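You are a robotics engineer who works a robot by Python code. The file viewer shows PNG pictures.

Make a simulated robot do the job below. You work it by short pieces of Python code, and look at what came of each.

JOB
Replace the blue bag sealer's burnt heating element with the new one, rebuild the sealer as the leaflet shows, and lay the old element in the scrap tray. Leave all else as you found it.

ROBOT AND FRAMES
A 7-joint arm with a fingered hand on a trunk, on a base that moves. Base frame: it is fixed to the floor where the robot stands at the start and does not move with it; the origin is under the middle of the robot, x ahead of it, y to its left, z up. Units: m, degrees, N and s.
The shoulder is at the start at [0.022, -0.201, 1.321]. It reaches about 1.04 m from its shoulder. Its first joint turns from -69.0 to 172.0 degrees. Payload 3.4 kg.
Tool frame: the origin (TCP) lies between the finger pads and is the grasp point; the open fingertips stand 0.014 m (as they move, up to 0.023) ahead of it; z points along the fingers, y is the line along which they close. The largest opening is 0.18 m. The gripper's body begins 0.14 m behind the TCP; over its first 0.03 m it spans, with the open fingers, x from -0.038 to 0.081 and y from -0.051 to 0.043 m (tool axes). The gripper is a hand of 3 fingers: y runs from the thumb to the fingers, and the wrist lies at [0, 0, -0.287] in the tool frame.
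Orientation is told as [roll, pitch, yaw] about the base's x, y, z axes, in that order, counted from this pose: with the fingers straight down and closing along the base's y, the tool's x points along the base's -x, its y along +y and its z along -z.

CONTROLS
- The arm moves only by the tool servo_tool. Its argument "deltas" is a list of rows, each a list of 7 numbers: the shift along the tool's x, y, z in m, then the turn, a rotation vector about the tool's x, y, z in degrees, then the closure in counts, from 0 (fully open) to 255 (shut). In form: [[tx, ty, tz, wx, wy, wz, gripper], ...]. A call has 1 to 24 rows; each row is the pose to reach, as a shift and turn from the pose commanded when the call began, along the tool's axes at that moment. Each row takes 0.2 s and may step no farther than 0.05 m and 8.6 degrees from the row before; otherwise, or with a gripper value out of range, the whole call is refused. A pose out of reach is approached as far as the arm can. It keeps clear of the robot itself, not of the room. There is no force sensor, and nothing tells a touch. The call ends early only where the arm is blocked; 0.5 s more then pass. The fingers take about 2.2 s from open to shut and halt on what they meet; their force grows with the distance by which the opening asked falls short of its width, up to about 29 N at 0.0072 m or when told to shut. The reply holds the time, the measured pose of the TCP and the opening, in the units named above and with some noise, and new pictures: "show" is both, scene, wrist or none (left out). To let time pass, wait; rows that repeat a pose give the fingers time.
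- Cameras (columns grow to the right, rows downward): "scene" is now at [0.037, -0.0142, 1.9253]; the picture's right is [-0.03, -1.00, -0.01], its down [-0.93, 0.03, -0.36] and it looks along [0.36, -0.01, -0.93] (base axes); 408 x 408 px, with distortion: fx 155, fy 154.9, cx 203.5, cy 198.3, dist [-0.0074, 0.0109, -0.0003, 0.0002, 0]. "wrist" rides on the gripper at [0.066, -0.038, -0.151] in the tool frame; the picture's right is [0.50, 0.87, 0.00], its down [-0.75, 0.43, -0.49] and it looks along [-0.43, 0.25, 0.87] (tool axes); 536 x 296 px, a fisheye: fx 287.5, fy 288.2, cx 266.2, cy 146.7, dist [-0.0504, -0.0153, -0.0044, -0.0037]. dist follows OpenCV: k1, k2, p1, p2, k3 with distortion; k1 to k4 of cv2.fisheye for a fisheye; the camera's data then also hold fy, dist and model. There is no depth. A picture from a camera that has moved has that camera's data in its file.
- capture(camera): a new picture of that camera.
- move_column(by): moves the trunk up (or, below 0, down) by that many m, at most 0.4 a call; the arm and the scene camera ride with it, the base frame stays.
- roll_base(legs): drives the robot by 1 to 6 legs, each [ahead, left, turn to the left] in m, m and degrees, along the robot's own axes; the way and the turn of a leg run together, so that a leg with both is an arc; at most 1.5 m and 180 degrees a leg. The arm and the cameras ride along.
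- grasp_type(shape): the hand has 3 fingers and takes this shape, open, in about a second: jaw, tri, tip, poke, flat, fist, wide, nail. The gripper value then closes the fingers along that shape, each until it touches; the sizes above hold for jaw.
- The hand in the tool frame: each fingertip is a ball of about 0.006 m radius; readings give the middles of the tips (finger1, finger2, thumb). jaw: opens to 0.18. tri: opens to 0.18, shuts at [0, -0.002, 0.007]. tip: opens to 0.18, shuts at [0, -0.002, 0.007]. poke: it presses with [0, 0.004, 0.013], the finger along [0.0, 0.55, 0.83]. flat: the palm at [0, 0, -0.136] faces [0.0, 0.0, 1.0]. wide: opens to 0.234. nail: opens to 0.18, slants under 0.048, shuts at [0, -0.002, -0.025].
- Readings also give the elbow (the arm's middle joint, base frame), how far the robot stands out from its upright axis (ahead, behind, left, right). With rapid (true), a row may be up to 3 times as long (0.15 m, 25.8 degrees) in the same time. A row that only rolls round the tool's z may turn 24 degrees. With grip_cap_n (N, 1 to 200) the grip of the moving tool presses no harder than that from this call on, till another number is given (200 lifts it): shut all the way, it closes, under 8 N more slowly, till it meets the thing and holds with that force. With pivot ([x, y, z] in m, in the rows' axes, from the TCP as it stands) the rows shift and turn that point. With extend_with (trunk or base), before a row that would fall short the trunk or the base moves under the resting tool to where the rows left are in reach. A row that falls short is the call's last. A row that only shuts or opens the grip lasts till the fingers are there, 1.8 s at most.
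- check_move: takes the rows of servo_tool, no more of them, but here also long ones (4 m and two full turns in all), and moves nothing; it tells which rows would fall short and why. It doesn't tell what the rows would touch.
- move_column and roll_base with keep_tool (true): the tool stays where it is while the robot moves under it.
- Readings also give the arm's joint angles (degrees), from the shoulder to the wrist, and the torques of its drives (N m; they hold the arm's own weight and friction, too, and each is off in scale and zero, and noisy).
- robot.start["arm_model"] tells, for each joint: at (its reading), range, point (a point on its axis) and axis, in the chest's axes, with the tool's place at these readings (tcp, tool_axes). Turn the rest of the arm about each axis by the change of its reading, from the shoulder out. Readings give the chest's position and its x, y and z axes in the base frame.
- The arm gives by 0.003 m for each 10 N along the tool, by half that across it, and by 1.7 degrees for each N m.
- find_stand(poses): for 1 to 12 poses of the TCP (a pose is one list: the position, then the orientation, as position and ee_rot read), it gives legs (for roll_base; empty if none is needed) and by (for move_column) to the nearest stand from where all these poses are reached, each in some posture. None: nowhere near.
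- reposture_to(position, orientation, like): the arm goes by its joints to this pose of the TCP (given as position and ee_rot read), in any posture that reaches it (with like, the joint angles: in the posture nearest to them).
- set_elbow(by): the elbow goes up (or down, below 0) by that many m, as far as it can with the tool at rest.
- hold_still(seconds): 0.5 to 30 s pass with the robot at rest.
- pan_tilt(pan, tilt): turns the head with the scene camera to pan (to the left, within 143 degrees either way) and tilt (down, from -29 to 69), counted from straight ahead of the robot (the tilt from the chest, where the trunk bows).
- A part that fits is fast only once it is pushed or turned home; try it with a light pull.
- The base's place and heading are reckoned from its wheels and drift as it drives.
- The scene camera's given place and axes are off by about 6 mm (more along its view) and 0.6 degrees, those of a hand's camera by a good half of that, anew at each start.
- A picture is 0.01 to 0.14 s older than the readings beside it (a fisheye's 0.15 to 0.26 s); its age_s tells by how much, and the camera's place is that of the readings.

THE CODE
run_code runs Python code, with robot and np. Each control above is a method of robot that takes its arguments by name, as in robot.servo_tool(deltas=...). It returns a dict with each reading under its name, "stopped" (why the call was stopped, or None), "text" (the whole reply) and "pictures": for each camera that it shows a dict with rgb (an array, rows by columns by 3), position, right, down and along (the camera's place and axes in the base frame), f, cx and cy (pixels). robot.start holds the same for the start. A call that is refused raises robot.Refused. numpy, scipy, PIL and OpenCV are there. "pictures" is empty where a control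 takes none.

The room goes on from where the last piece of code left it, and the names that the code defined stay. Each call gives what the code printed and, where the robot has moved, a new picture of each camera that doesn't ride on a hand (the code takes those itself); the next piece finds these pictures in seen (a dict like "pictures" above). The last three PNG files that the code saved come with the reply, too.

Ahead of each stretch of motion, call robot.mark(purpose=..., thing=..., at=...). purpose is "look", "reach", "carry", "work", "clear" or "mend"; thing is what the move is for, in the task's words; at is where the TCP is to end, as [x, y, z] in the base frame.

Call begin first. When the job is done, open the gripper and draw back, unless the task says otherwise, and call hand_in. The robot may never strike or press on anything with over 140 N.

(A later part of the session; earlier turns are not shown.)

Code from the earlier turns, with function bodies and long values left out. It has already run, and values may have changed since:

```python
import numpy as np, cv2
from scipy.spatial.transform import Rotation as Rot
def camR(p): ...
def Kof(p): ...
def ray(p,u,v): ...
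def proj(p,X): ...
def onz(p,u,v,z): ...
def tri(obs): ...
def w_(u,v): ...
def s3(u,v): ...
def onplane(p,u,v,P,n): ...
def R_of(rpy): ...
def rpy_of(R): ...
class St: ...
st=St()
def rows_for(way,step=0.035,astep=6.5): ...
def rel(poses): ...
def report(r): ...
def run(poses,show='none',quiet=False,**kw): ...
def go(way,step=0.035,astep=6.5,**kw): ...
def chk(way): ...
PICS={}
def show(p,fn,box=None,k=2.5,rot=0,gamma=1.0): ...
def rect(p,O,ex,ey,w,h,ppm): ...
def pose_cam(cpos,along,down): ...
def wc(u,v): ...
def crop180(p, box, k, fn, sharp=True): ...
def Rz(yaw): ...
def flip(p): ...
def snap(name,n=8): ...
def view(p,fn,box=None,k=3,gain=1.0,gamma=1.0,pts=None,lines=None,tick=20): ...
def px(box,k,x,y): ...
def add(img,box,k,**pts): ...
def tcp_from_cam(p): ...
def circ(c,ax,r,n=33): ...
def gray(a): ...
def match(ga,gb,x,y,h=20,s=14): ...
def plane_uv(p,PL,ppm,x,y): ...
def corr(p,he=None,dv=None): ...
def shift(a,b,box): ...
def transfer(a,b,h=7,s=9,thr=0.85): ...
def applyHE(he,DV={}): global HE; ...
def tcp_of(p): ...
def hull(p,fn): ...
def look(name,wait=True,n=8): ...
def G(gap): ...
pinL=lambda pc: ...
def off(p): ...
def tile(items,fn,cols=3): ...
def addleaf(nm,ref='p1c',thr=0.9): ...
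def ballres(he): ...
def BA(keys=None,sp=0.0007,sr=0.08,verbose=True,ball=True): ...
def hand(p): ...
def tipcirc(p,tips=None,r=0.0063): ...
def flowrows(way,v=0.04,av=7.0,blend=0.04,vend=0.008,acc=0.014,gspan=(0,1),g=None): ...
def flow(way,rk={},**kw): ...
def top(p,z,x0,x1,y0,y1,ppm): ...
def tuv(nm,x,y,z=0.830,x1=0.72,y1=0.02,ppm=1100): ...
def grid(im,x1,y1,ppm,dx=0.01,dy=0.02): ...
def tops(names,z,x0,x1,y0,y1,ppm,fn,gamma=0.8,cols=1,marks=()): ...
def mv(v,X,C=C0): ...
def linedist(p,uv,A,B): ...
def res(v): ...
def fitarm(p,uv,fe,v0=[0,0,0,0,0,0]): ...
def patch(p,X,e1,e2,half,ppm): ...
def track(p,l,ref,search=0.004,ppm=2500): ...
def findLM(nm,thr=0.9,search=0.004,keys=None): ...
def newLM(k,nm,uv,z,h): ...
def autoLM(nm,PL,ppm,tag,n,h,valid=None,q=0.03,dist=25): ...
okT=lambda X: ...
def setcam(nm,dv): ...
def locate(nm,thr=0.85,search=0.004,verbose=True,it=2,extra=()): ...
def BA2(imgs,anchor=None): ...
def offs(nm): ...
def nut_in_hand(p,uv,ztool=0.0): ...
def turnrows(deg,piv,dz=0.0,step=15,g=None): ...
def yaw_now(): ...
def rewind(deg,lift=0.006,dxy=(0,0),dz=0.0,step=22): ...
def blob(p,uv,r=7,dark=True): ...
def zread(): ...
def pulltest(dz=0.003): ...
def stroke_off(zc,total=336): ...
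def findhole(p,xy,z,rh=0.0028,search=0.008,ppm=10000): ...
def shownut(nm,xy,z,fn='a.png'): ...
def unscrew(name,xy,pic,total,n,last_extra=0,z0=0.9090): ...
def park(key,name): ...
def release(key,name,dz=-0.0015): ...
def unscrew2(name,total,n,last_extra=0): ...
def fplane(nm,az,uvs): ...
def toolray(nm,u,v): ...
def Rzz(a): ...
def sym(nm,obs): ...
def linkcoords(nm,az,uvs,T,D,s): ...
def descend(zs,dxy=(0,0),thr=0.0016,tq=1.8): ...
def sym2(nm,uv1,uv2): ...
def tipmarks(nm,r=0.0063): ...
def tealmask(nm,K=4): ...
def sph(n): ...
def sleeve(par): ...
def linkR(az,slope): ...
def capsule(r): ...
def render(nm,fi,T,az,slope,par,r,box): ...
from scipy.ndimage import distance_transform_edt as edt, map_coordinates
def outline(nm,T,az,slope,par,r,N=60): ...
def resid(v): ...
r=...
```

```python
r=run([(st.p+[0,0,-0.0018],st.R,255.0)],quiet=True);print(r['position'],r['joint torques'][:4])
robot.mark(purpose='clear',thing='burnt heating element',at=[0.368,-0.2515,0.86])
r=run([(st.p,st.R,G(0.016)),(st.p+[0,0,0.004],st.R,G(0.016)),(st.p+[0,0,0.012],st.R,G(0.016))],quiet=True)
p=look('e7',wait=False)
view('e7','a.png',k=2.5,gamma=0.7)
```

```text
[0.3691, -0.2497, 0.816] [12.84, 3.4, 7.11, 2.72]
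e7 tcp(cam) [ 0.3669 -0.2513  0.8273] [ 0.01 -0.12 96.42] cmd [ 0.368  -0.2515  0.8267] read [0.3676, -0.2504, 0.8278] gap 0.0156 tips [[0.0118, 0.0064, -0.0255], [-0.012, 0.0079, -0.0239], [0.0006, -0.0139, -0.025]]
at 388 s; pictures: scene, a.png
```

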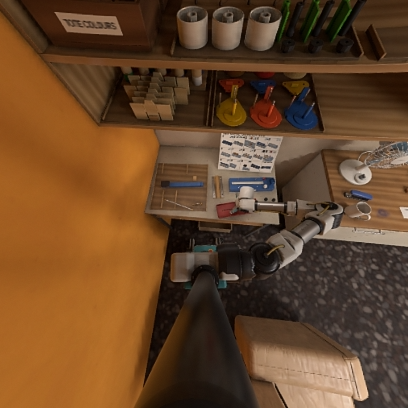

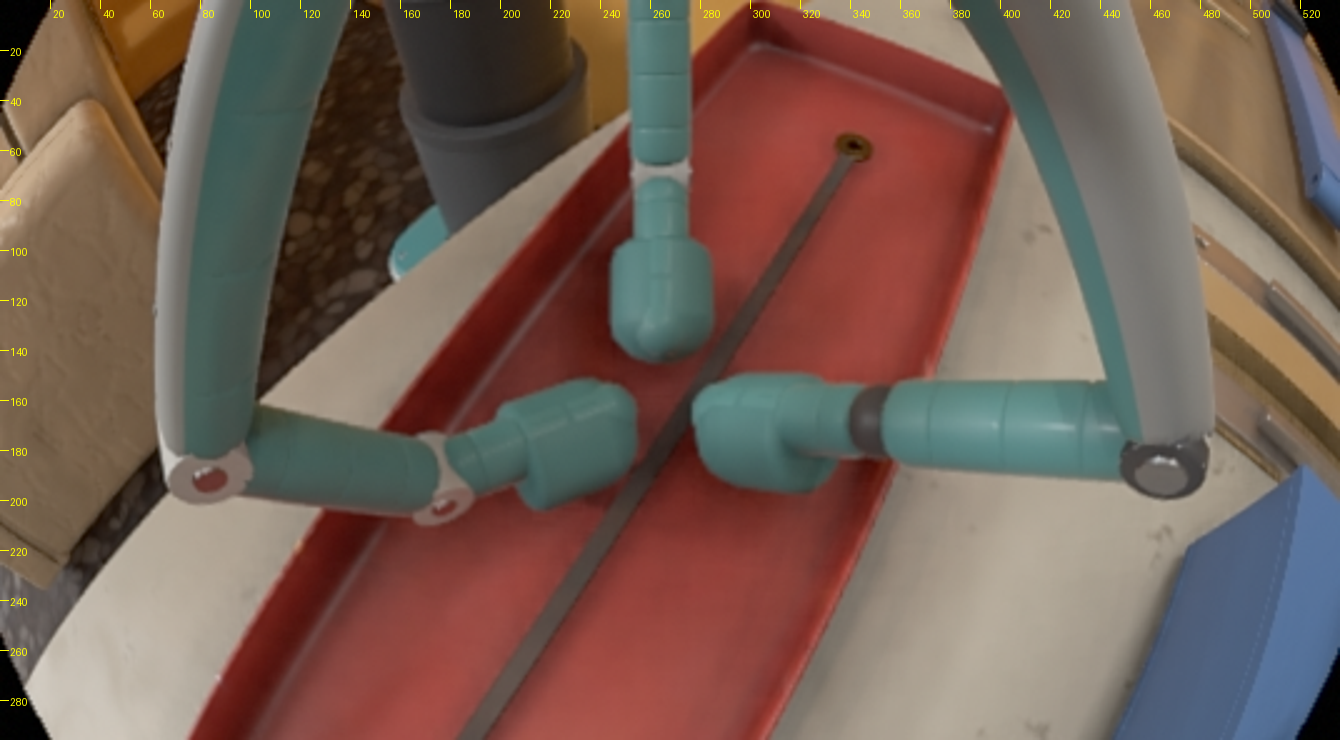

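```python
chk([([0.368,-0.24,0.88],None,None),([0.40,0.135,0.885],Rz(70),None),([0.411,0.183,0.825],Rz(68),None)])
robot.mark(purpose='reach',thing='new heating element',at=[0.411,0.183,0.825])
r=flow([([0.368,-0.245,0.885],None),([0.392,0.125,0.885],Rz(70))],v=0.045,av=7.5,vend=0.008,acc=0.014,blend=0.04)
p=look('e8')
view('e8','a.png',k=2.5,gamma=0.7)
tops(['e8'],0.844,0.35,0.48,0.06,0.31,6000,'b.png',gamma=0.8)
```

```text
every row is in reach
fingertips at the last pose, as now bent (base frame): [[0.4, 0.175, 0.85], [0.408, 0.198, 0.849], [0.424, 0.179, 0.85]]
t 391.3 pos [0.3928, 0.1263, 0.8846] rot [-0.3, 0.0, 70.1] gap 0.0156 stopped None | err mm [ 0.8  1.3 -0.4] elbow [0.3895, -0.237, 1.2159] q [74.6, 10.0, -100.1, 113.3, 70.3, -85.1, -54.5]
e8 tcp(cam) [0.3925 0.1257 0.885 ] [-0.3   0.03 70.16] cmd [0.392 0.125 0.885] read [0.3928, 0.1264, 0.8845] gap 0.0156 tips [[0.0118, 0.0064, -0.0255], [-0.012, 0.0079, -0.0239], [0.0006, -0.0139, -0.025]]
at 392 s; pictures: scene, a.png, b.png
```

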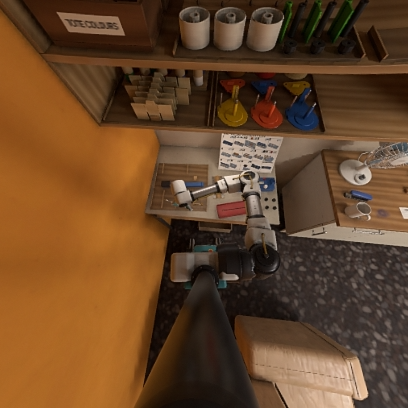

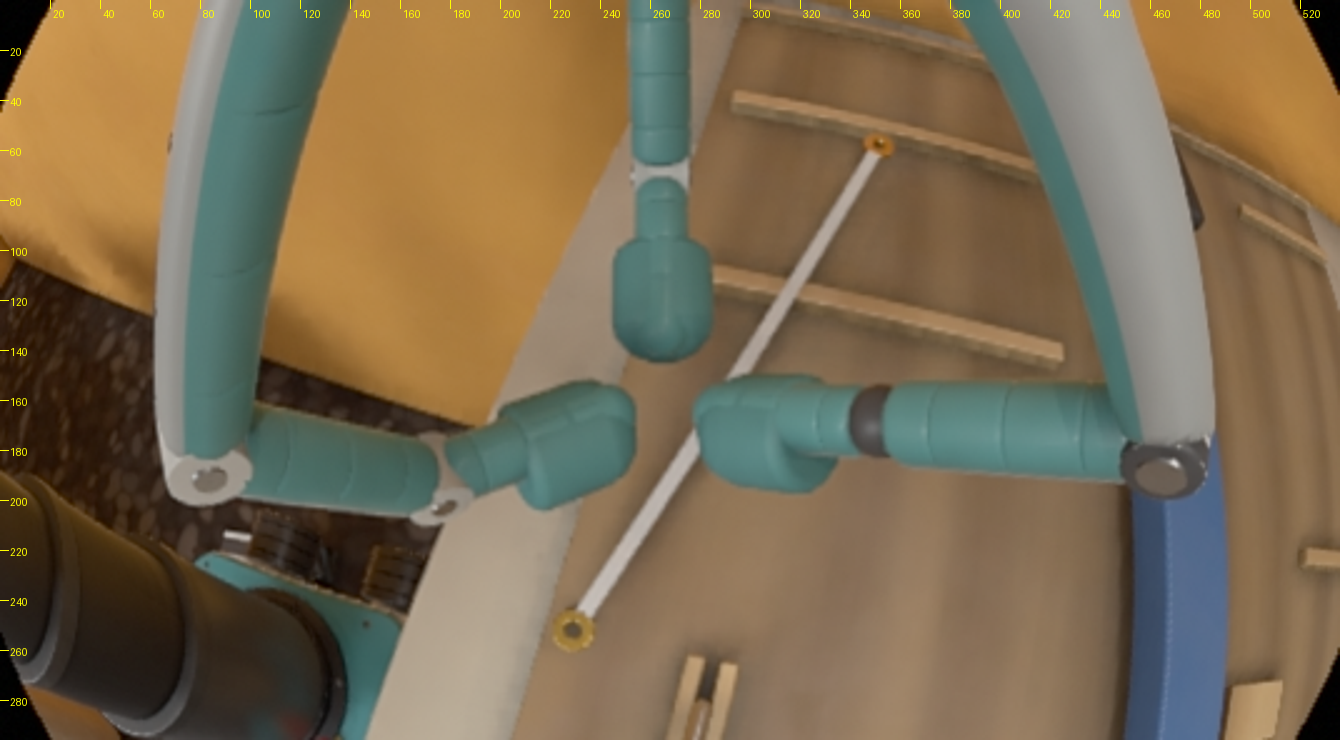

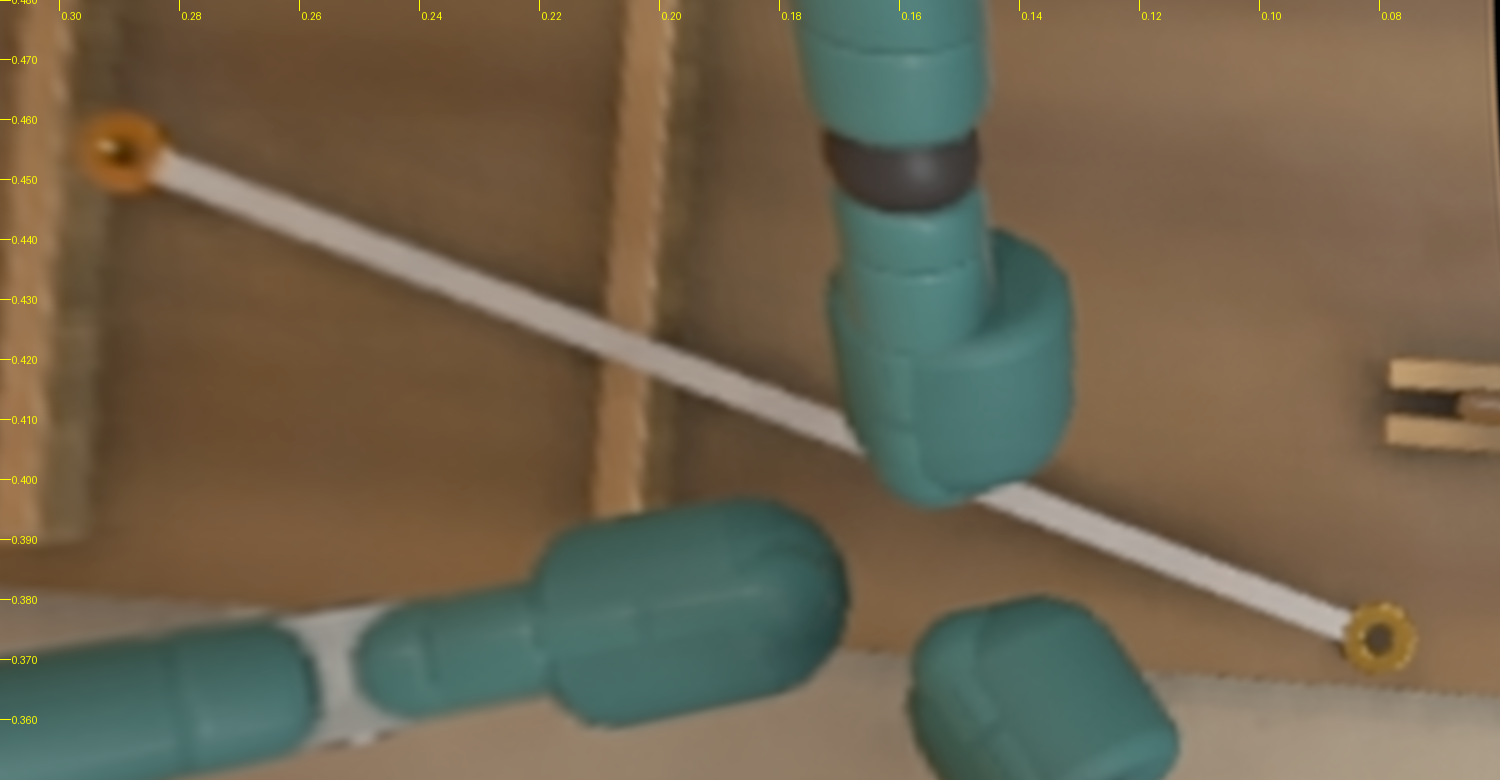

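```python
p=PICS['e8']
uvA=proj(p,[[0.3736,0.0801,0.844]])[0];uvB=proj(p,[[0.4546,0.2893,0.844]])[0];print(uvA,uvB)
from scipy.optimize import brentq
for zA in(0.839,0.840,0.841):
    A=onz(p,*uvA,zA);zB=brentq(lambda z:np.linalg.norm(onz(p,*uvB,z)-A)-0.215,0.83,0.88);B=onz(p,*uvB,zB);print(A,B,(A+B)/2,np.degrees(np.arcsin((B-A)[2]/0.215)),np.degrees(np.arctan2(-(B-A)[0],(B-A)[1])))
for k,uv in [('a13',(482.5,202)),('a15',(504,163)),('b1',(172,220))]:
    print(k,tri([(p,*uvA),(PICS[k],*uv)]))
for k,uv in [('b1',(91,98)),('b3',(78,48))]:
    print(k,tri([(p,*uvB),(PICS[k],*uv)]))
```

```text
[228.8832 251.7849] [351.1393  57.5231]
[0.3728 0.0807 0.839 ] [0.4527 0.2799 0.852 ] [0.4127 0.1803 0.8455] 3.460876806751051 -21.851864569452665
[0.3729 0.0806 0.84  ] [0.4527 0.2799 0.852 ] [0.4128 0.1803 0.846 ] 3.1933501751846927 -21.79872016717355
[0.3731 0.0805 0.841 ] [0.4527 0.2799 0.852 ] [0.4129 0.1802 0.8465] 2.927043716201251 -21.74584619000981
a13 (array([0.3724, 0.0811, 0.8381]), [array([-0.3, -0.4]), array([-0.2, -0.2])])
a15 (array([0.3732, 0.0804, 0.8375]), [array([0.7, 0.9]), array([0.5, 0.5])])
b1 (array([0.3715, 0.0817, 0.8312]), [array([-0., -0.]), array([ 0., -0.])])
b1 (array([0.4552, 0.2894, 0.8424]), [array([0.3, 1.1]), array([-0.7, -0.3])])
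b3 (array([0.4544, 0.2839, 0.8478]), [array([0.7, 0.7]), array([-0.7,  0.2])])
at 392 s; pictures: none, as the robot has not moved
```

```python
Re=Rz(68.2)@Rot.from_euler('y',-3.1,degrees=True).as_matrix();print(Re,rpy_of(Re))
M=np.array([0.4128,0.1803,0.8455])+Re[:,0]*0.001
Pg=M-Re@np.array([0,-0.0037,-0.0200]);print(Pg)
r=flow([(Pg+[0,0,0.04],Re),(Pg+[0,0,0.013],Re)],v=0.025,av=7.5,vend=0.003,acc=0.010,blend=0.02,g=G(0.0125))
print(r['joint torques'][:4],r['fingertips'])
p=look('e9')
view('e9','a.png',k=2.5,gamma=0.7)
tops(['e9'],0.8455,0.35,0.48,0.06,0.31,6000,'b.png',gamma=0.8,marks=tipmarks('e9',0.0061))
```

```text
[[-0.3708 -0.9285  0.0201]
 [-0.9271  0.3714  0.0502]
 [-0.0541  0.     -0.9985]] [ 0.  -3.1 68.2]
[0.4094 0.1818 0.8255]
t 393.6 pos [0.4093, 0.1818, 0.8367] rot [0.1, -2.9, 68.4] gap 0.0129 stopped None | err mm [-0.1  0.  -1.8] elbow [0.3852, -0.1903, 1.191] q [70.8, 3.4, -102.7, 101.9, 66.1, -78.8, -55.6]
[19.8, -2.3, 9.36, 1.92] [[0.0112, 0.0062, -0.0241], [-0.0116, 0.0072, -0.0241], [-0.0004, -0.0126, -0.0254]]
e9 tcp(cam) [0.4108 0.181  0.8377] [ 0.03 -2.97 68.49] cmd [0.4094 0.1818 0.8385] read [0.4091, 0.1817, 0.8366] gap 0.0129 tips [[0.0112, 0.0062, -0.0241], [-0.0116, 0.0072, -0.0241], [-0.0004, -0.0126, -0.0254]]
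  tip [0.4005 0.1717 0.8612]
  tip [0.4079 0.1932 0.8624]
  tip [0.4222 0.1755 0.8631]
at 394 s; pictures: scene, a.png, b.png
```

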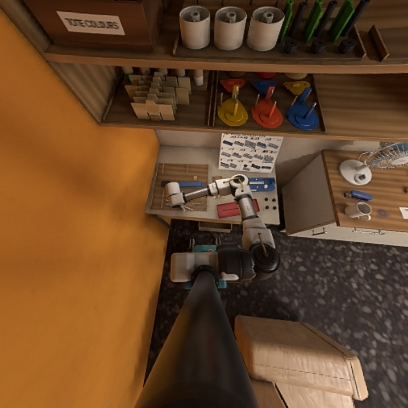

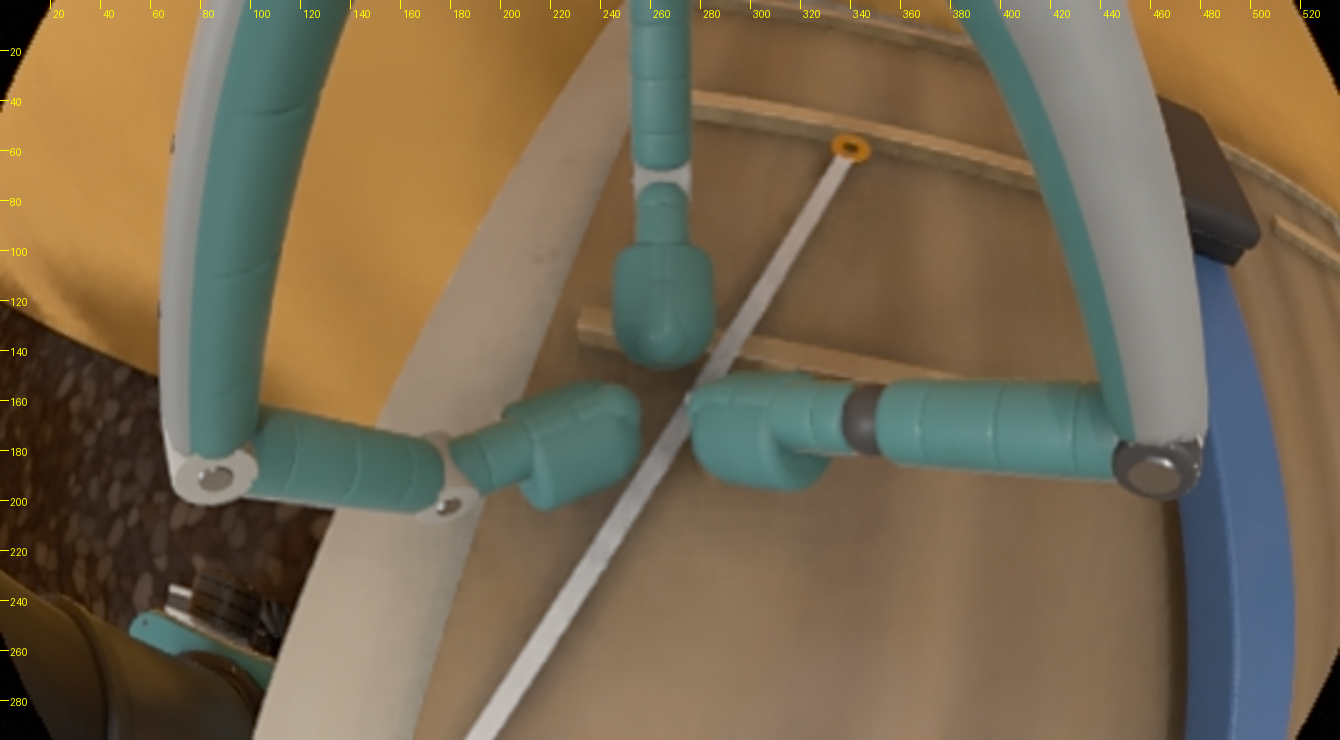

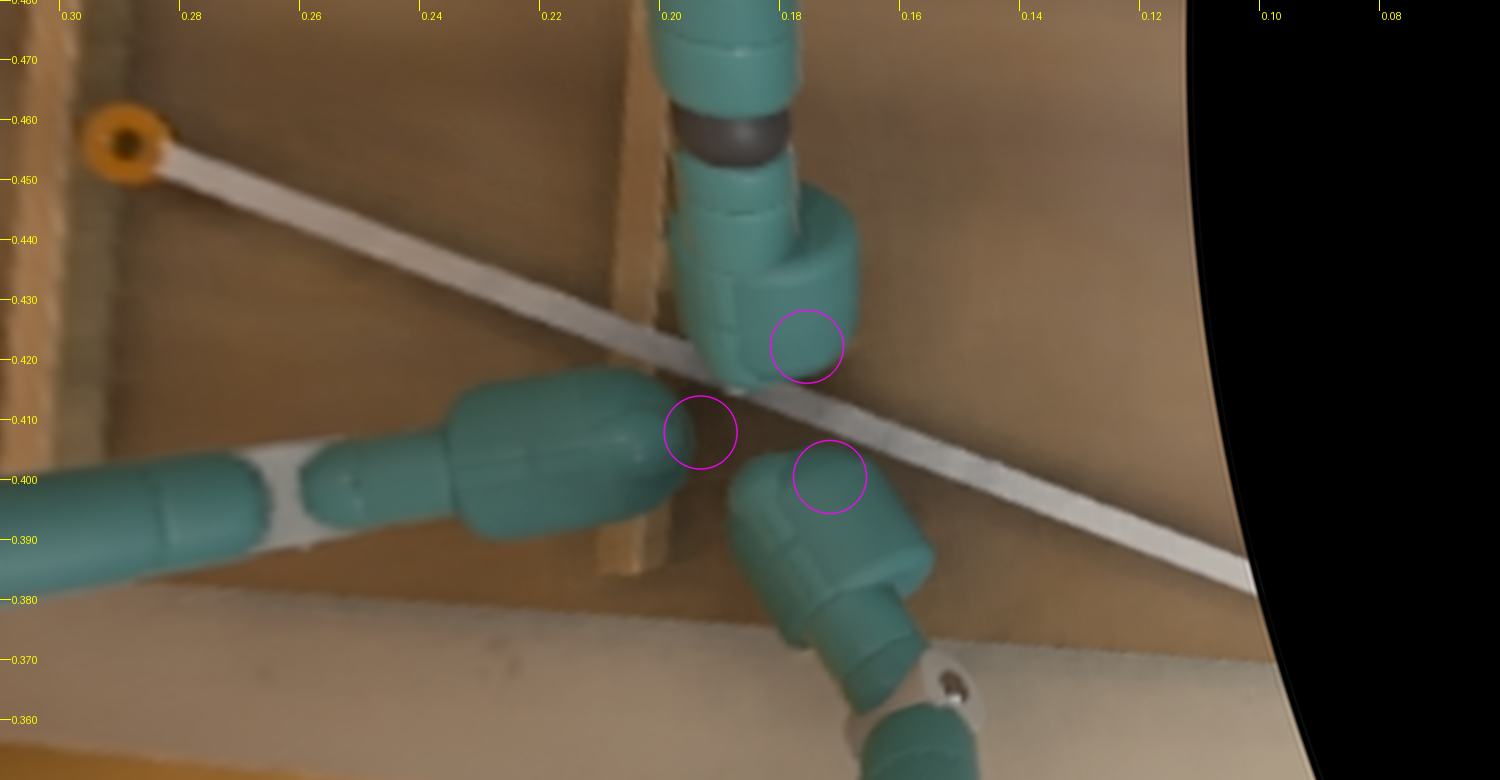

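```python
n_=np.array([0.9285,-0.3714,0])
tg=st.p-n_*0.0010;tg[2]=0.8263
r=flow([(tg,None)],v=0.005,vend=0.002,acc=0.004)
print(r['joint torques'][:4],r['fingertips'])
p=look('e10');print(st.last['joint torques'])
def ribbon(nm,rows=range(60,294,6),bright=True,guess=None,half=11):
    """centre and width (px, along the row) of the ribbon"""
    p=PICS[nm];a=p['rgb'].astype(float);g=a[...,2] if bright else -a.mean(2);out=[]
    for v in rows:
        u0=guess(v);us=np.arange(u0-half,u0+half+.01,0.1);s=map_coordinates(g,[np.full(len(us),v),us],order=1);c=len(us)//2
        i=c-40+np.argmax(np.convolve(s,np.ones(50)/50,'same')[c-40:c+40]);hi=np.median(s[i-15:i+15]);lo1=np.median(s[:20]);lo2=np.median(s[-20:])
        l=i
        while l>0 and s[l]>(hi+lo1)/2: l-=1
        r_=i
        while r_<len(s)-1 and s[r_]>(hi+lo2)/2: r_+=1
        out.append((us[l],us[r_],v,hi-lo1,hi-lo2))
    return np.array(out)
tile([('e3',(160,30,380,296),4,dict(gamma=0.6,tick=10)),('e10',(160,30,380,296),4,dict(gamma=0.6,tick=10))],'a.png',cols=2)
tops(['e9','e10'],0.846,0.375,0.465,0.12,0.30,8000,'b.png',gamma=0.8,marks=tipmarks('e10',0.0061))
```

```text
t 395.2 pos [0.4081, 0.1828, 0.826] rot [0.1, -2.9, 68.4] gap 0.0129 stopped None | err mm [-0.4  0.7 -0.3] elbow [0.3791, -0.193, 1.1824] q [69.9, 3.1, -103.5, 101.0, 65.1, -78.1, -55.8]
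[20.06, -3.61, 9.44, 1.32] [[0.0112, 0.0062, -0.0241], [-0.0116, 0.0072, -0.0241], [-0.0004, -0.0126, -0.0254]]
e10 tcp(cam) [0.4089 0.1803 0.8254] [ 0.1  -2.88 68.35] cmd [0.4085 0.1821 0.8263] read [0.4082, 0.183, 0.8264] gap 0.0129 tips [[0.0112, 0.0062, -0.0241], [-0.0116, 0.0072, -0.0241], [-0.0004, -0.0126, -0.0254]]
[20.46, -2.68, 9.45, 1.78, -0.88, 0.01, 0.0]
  tip [0.3986 0.1711 0.8489]
  tip [0.4061 0.1926 0.85  ]
  tip [0.4204 0.1749 0.8507]
at 396 s; pictures: scene, a.png, b.png
```

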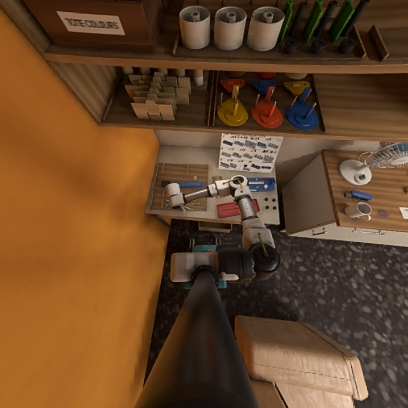

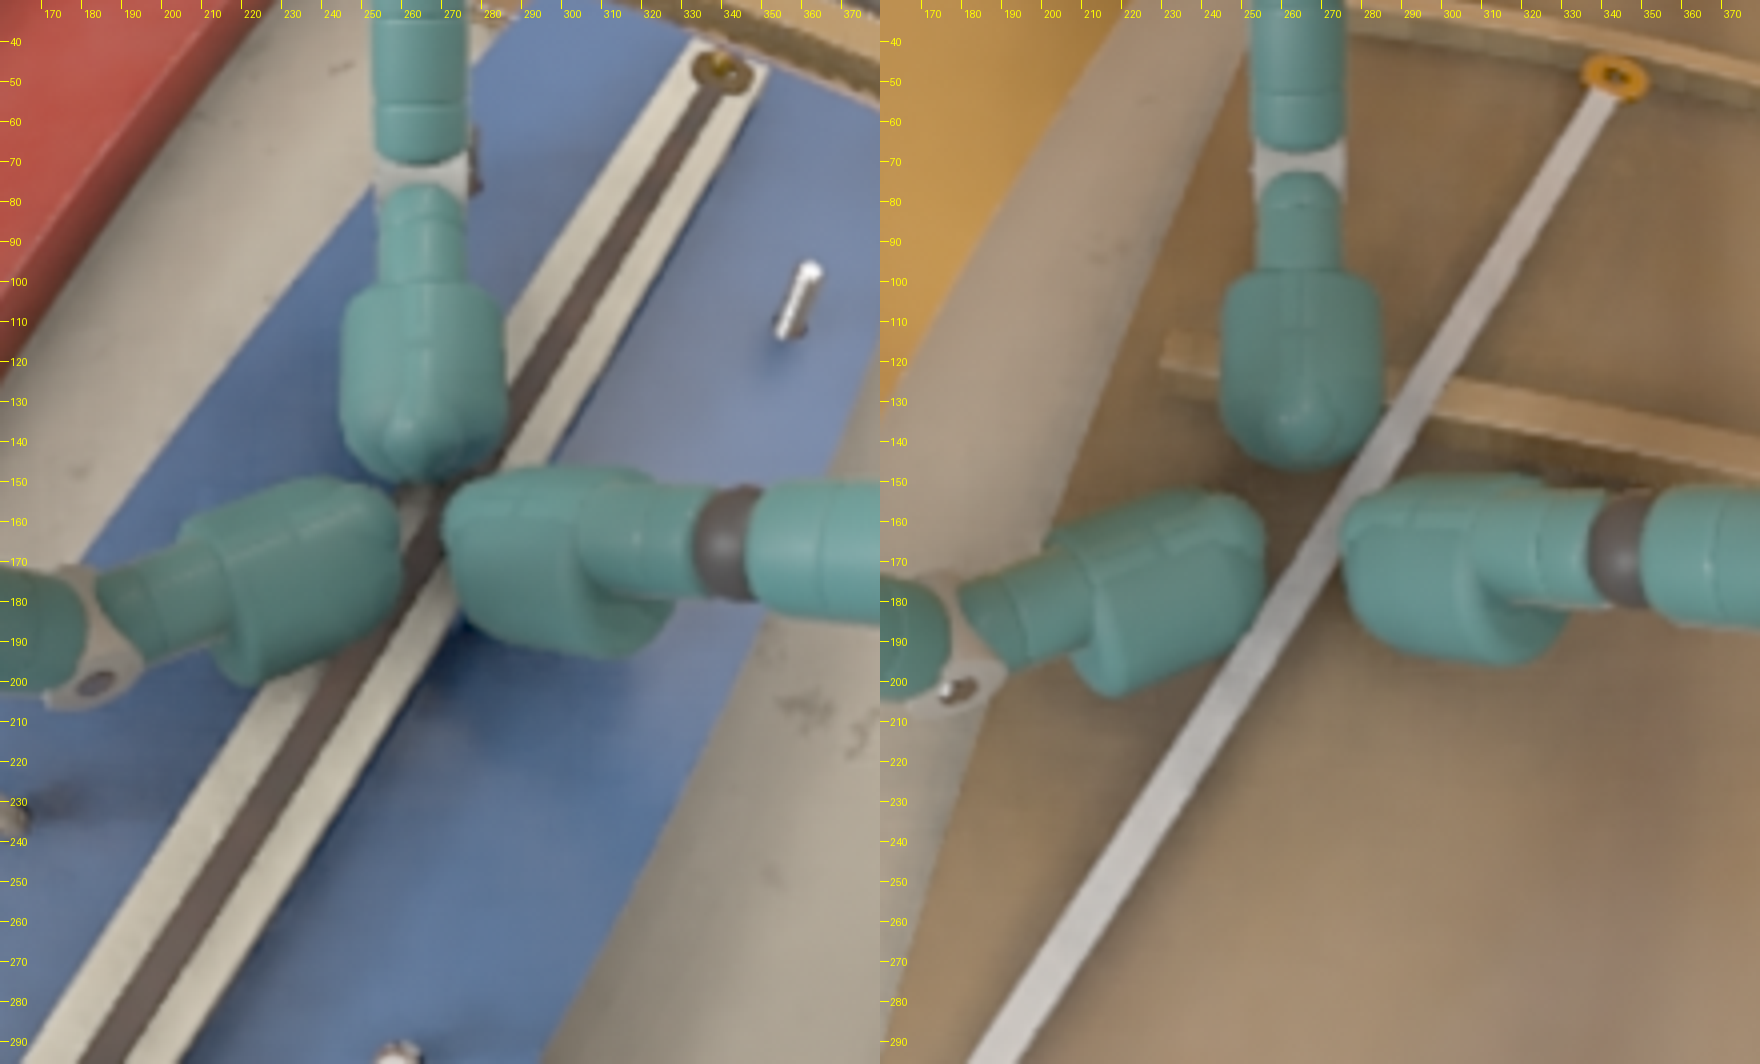

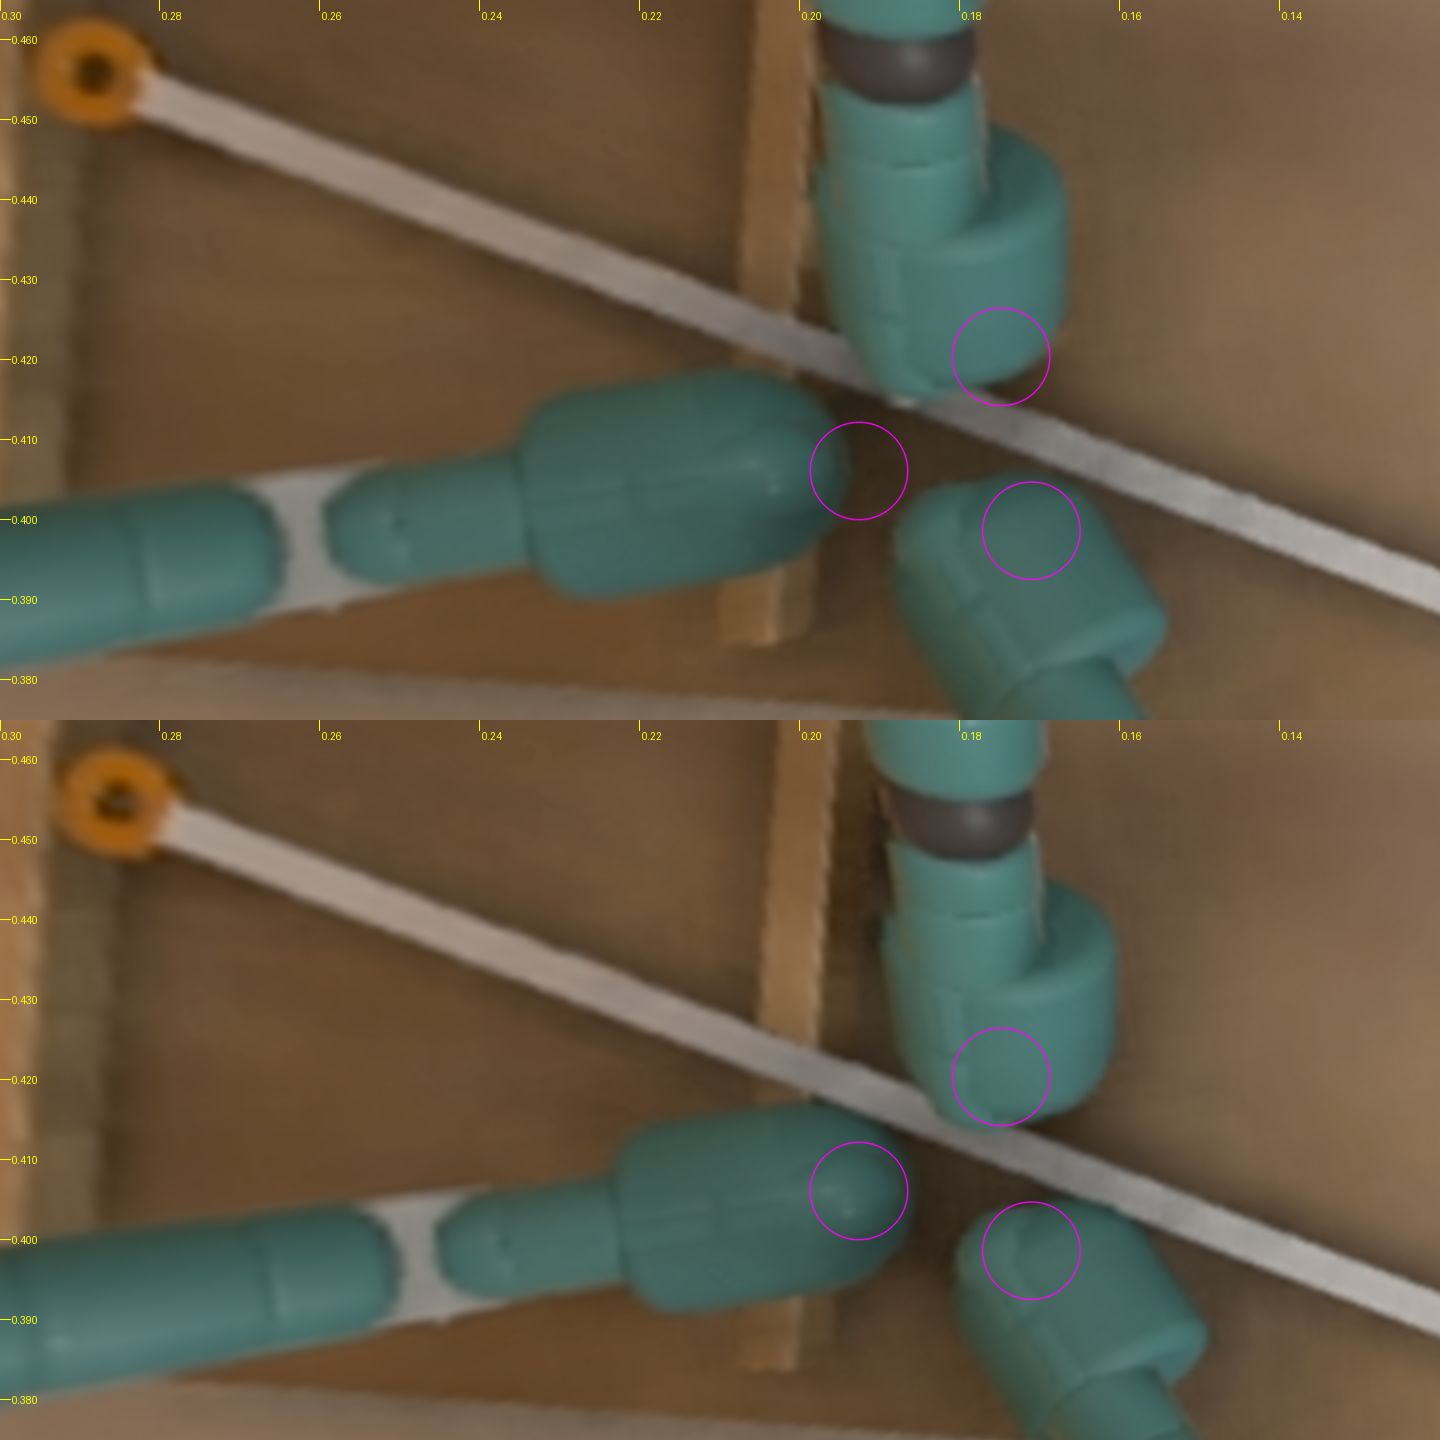

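```python
def toolrect(nm,z,x0,x1,y0,y1,ppm):
    p=PICS[nm];P,R=hand(p);xs=np.arange(x0,x1,1/ppm);ys=np.arange(y0,y1,1/ppm);X,Y=np.meshgrid(xs,ys)
    uv=proj(p,P+np.c_[X.ravel(),Y.ravel(),np.full(X.size,z)]@R.T).astype(np.float32)
    return cv2.remap(p['rgb'].astype(np.float32),uv[:,0].reshape(X.shape),uv[:,1].reshape(X.shape),cv2.INTER_CUBIC),xs,ys
def ribbon_tool(nm,ch,sign,z=-0.0195,xs_=((0.025,0.045),(0.045,0.062),(-0.05,-0.03),(-0.07,-0.05),(-0.095,-0.07)),yc=-0.0035,lin=True):
    out=[]
    for x0,x1 in xs_:
        a,xs,ys=toolrect(nm,z,x0,x1,yc-0.0062,yc+0.0062,20000);g=a[...,ch]/255
        s=(g**2.2 if lin else g).mean(1)*sign;i=np.argmax(np.convolve(s-s.min(),np.ones(60),'same'));hi=np.median(s[max(i-15,0):i+15]);l1=np.median(s[:25]);l2=np.median(s[-25:])
        l=np.interp((hi+l1)/2,np.maximum.accumulate(s[:i]),ys[:i]);r_=np.interp((hi+l2)/2,np.maximum.accumulate(s[i:][::-1]),ys[i:][::-1])
        out.append(((x0+x1)/2,(l+r_)/2,r_-l))
    return np.array(out)
for nm,ch,sg in[('e2',1,-1),('e3',1,-1),('e4',1,-1),('e6',1,1),('e9',2,1),('e10',2,1)]:
    for lin in(True,False): print(nm,lin,np.round(ribbon_tool(nm,ch,sg,lin=lin)[:,1:].T*1e3,2).tolist())
```

```text
e2 True [[-2.37, -2.41, -4.5, -4.41, -4.33], [10.04, 10.13, 5.17, 5.16, 5.23]]
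e2 False [[-4.81, -4.89, -4.5, -4.42, -4.33], [4.88, 4.92, 4.83, 4.77, 4.81]]
e3 True [[-2.85, -2.92, -2.57, -2.47, -2.38], [5.51, 5.56, 5.47, 5.5, 5.43]]
e3 False [[-2.82, -2.9, -2.56, -2.47, -2.39], [5.21, 5.25, 5.12, 5.1, 5.0]]
e4 True [[-2.88, -2.95, -2.6, -2.51, -2.38], [5.45, 5.51, 5.39, 5.37, 5.3]]
e4 False [[-2.87, -2.94, -2.6, -2.52, -2.42], [5.17, 5.21, 5.06, 5.01, 4.93]]
e6 True [[-2.62, -2.51, -3.72, -2.88, -4.2], [4.26, 3.95, 3.33, 4.97, 7.81]]
e6 False [[-2.6, -2.52, -3.72, -3.94, -4.17], [4.42, 4.04, 3.4, 2.91, 7.84]]
e9 True [[-5.93, -5.83, -6.26, -6.3, -6.37], [4.38, 4.39, 4.39, 4.3, 4.31]]
e9 False [[-5.93, -5.84, -6.24, -6.27, -6.35], [4.67, 4.67, 4.66, 4.58, 4.58]]
e10 True [[-4.3, -4.23, -4.64, -4.73, -4.79], [4.71, 4.73, 4.75, 4.8, 4.7]]
e10 False [[-4.31, -4.23, -4.65, -4.73, -4.79], [5.02, 5.01, 5.14, 5.21, 5.12]]
at 396 s; pictures: none, as the robot has not moved
```

```python
r=run([(st.p+[0,0,-0.0013]+n_*0.0007,st.R,st.g)],quiet=True);print(r['position'],r['joint torques'][:4])
r=run([(st.p,st.R,255.0)],grip_cap_n=5);print(r['joint torques'][:4],r['fingertips'])
p=look('e11');print(st.last['joint torques'])
tile([('e10',(160,30,380,296),4,dict(gamma=0.6,tick=10)),('e11',(160,30,380,296),4,dict(gamma=0.6,tick=10))],'a.png',cols=2)
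print(np.round(ribbon_tool('e11',2,1,lin=False)[:,1:].T*1e3,2).tolist())
```

```text
[0.4098, 0.1814, 0.8243] [19.41, -2.91, 9.2, 1.91]
t 397.3 pos [0.4096, 0.1814, 0.8248] rot [0.2, -3.0, 68.4] gap 0.0021 stopped None | err mm [ 0.5 -0.5 -0.2] elbow [0.3771, -0.1897, 1.1816] q [69.9, 3.2, -103.5, 101.0, 65.0, -78.0, -55.8]
[19.52, -3.23, 8.57, 1.51] [[0.0052, 0.0044, -0.0251], [-0.0052, 0.0039, -0.0262], [0.0001, -0.006, -0.0252]]
e11 tcp(cam) [0.4069 0.1804 0.824 ] [ 0.09 -2.92 68.35] cmd [0.4091 0.1819 0.825 ] read [0.4097, 0.1813, 0.8248] gap 0.0016 tips [[0.0052, 0.0044, -0.0251], [-0.0048, 0.0019, -0.0257], [0.0001, -0.006, -0.0252]]
[19.29, -2.72, 8.86, 1.66, -0.68, 0.07, -0.02]
[[-3.26, -3.29, -3.23, -3.15, -3.13], [5.19, 5.14, 5.2, 5.29, 5.34]]
at 398 s; pictures: scene, a.png
```

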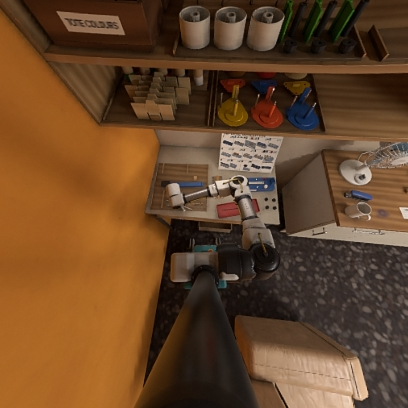

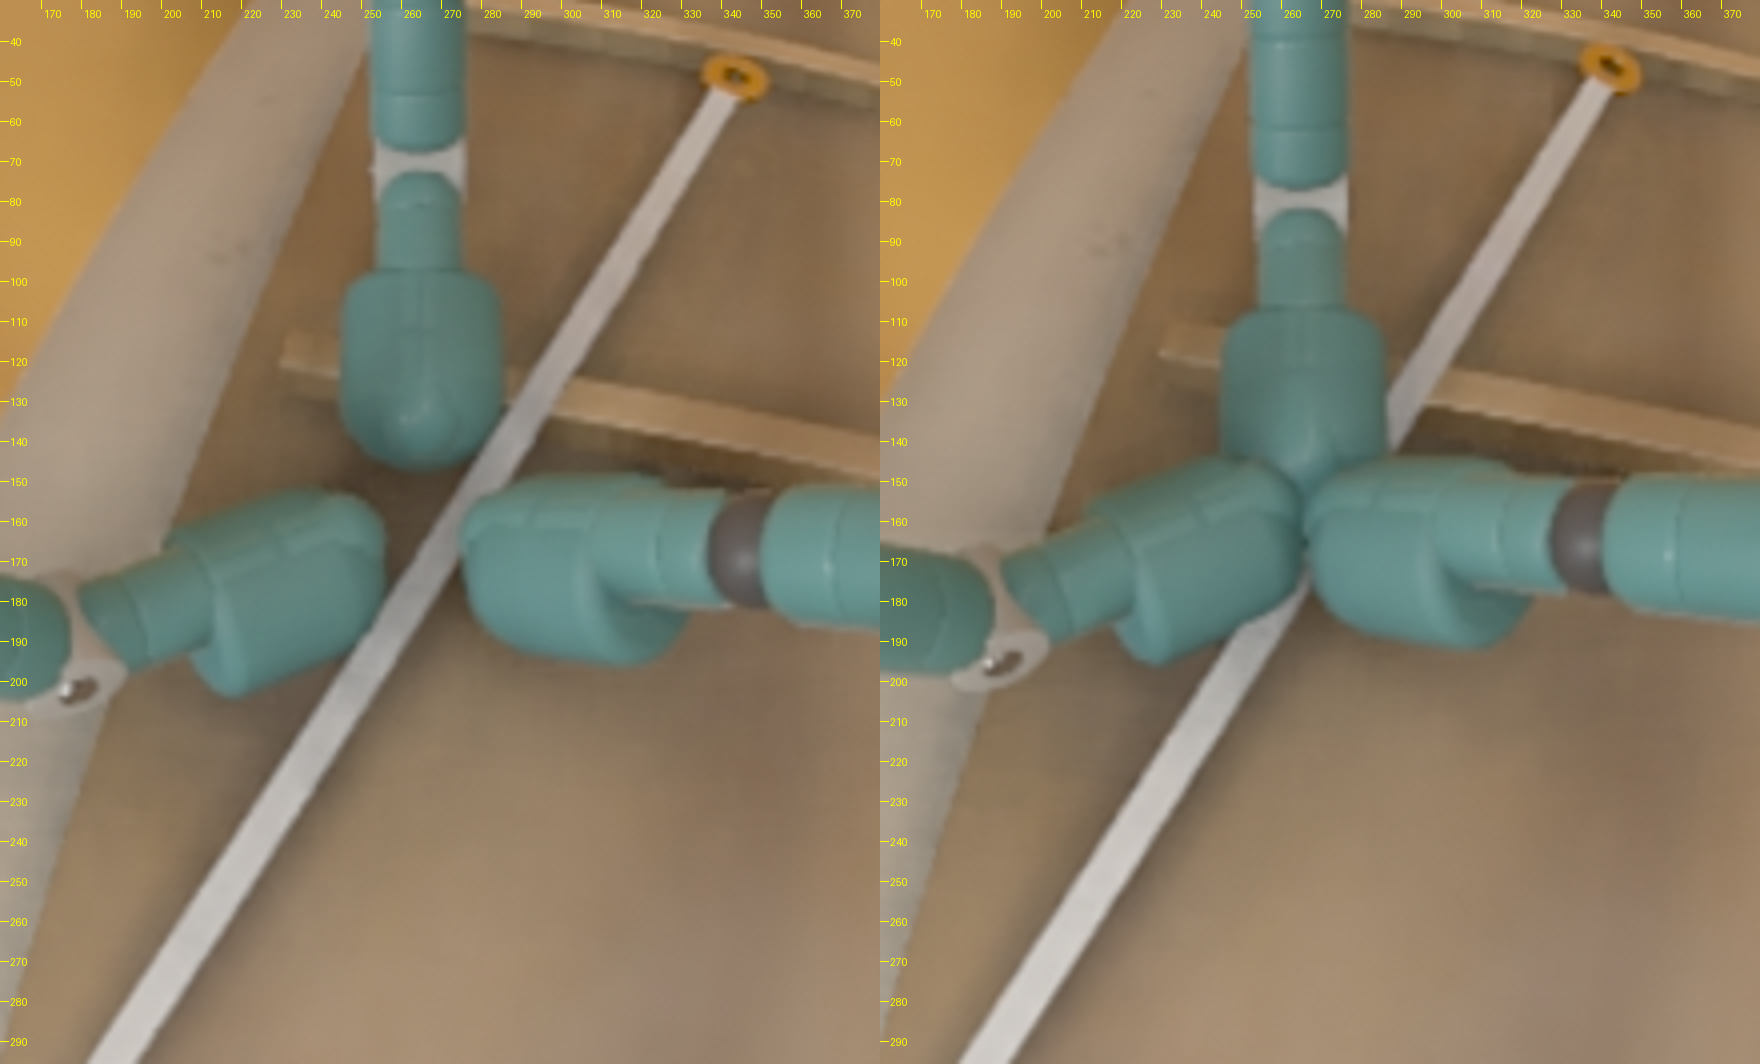

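```python
robot.mark(purpose='carry',thing='new heating element',at=[0.543,-0.3345,0.879])
r=run([(st.p+[0,0,d],st.R,255.0) for d in(0.004,0.012,0.020)]);print(r['joint torques'][:4],r['fingertips'])
p=look('e12');print(st.last['joint torques'])
tile([('e11',(160,20,380,296),3.6,dict(gamma=0.6,tick=10)),('e12',(160,20,380,296),3.6,dict(gamma=0.6,tick=10))],'a.png',cols=2)
tile([(k,(322,30,362,66),11,dict(gamma=0.7,tick=5)) for k in('e6','e10','e11','e12')],'b.png',cols=4)
print(np.round(ribbon_tool('e12',2,1,lin=False)[:,1:].T*1e3,2).tolist())
```

```text
t 398.9 pos [0.4096, 0.18, 0.8452] rot [0.0, -2.9, 68.3] gap 0.0015 stopped None | err mm [ 0.5 -1.9  0.2] elbow [0.3854, -0.1954, 1.1928] q [71.2, 3.6, -102.1, 102.7, 66.5, -79.5, -55.4]
[20.48, -3.17, 9.65, 2.02] [[0.0052, 0.0044, -0.0251], [-0.0048, 0.0019, -0.0257], [0.0001, -0.006, -0.0252]]
e12 tcp(cam) [0.4096 0.1808 0.845 ] [ 0.06 -2.93 68.39] cmd [0.4091 0.1819 0.845 ] read [0.4095, 0.1802, 0.8456] gap 0.0015 tips [[0.0052, 0.0044, -0.0251], [-0.0048, 0.0019, -0.0257], [0.0001, -0.006, -0.0252]]
[20.17, -3.1, 9.75, 1.77, -0.88, -0.03, 0.01]
[[-3.86, -4.17, -2.67, -2.34, -1.96], [5.19, 5.2, 5.21, 5.19, 5.21]]
at 399 s; pictures: scene, a.png, b.png
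```

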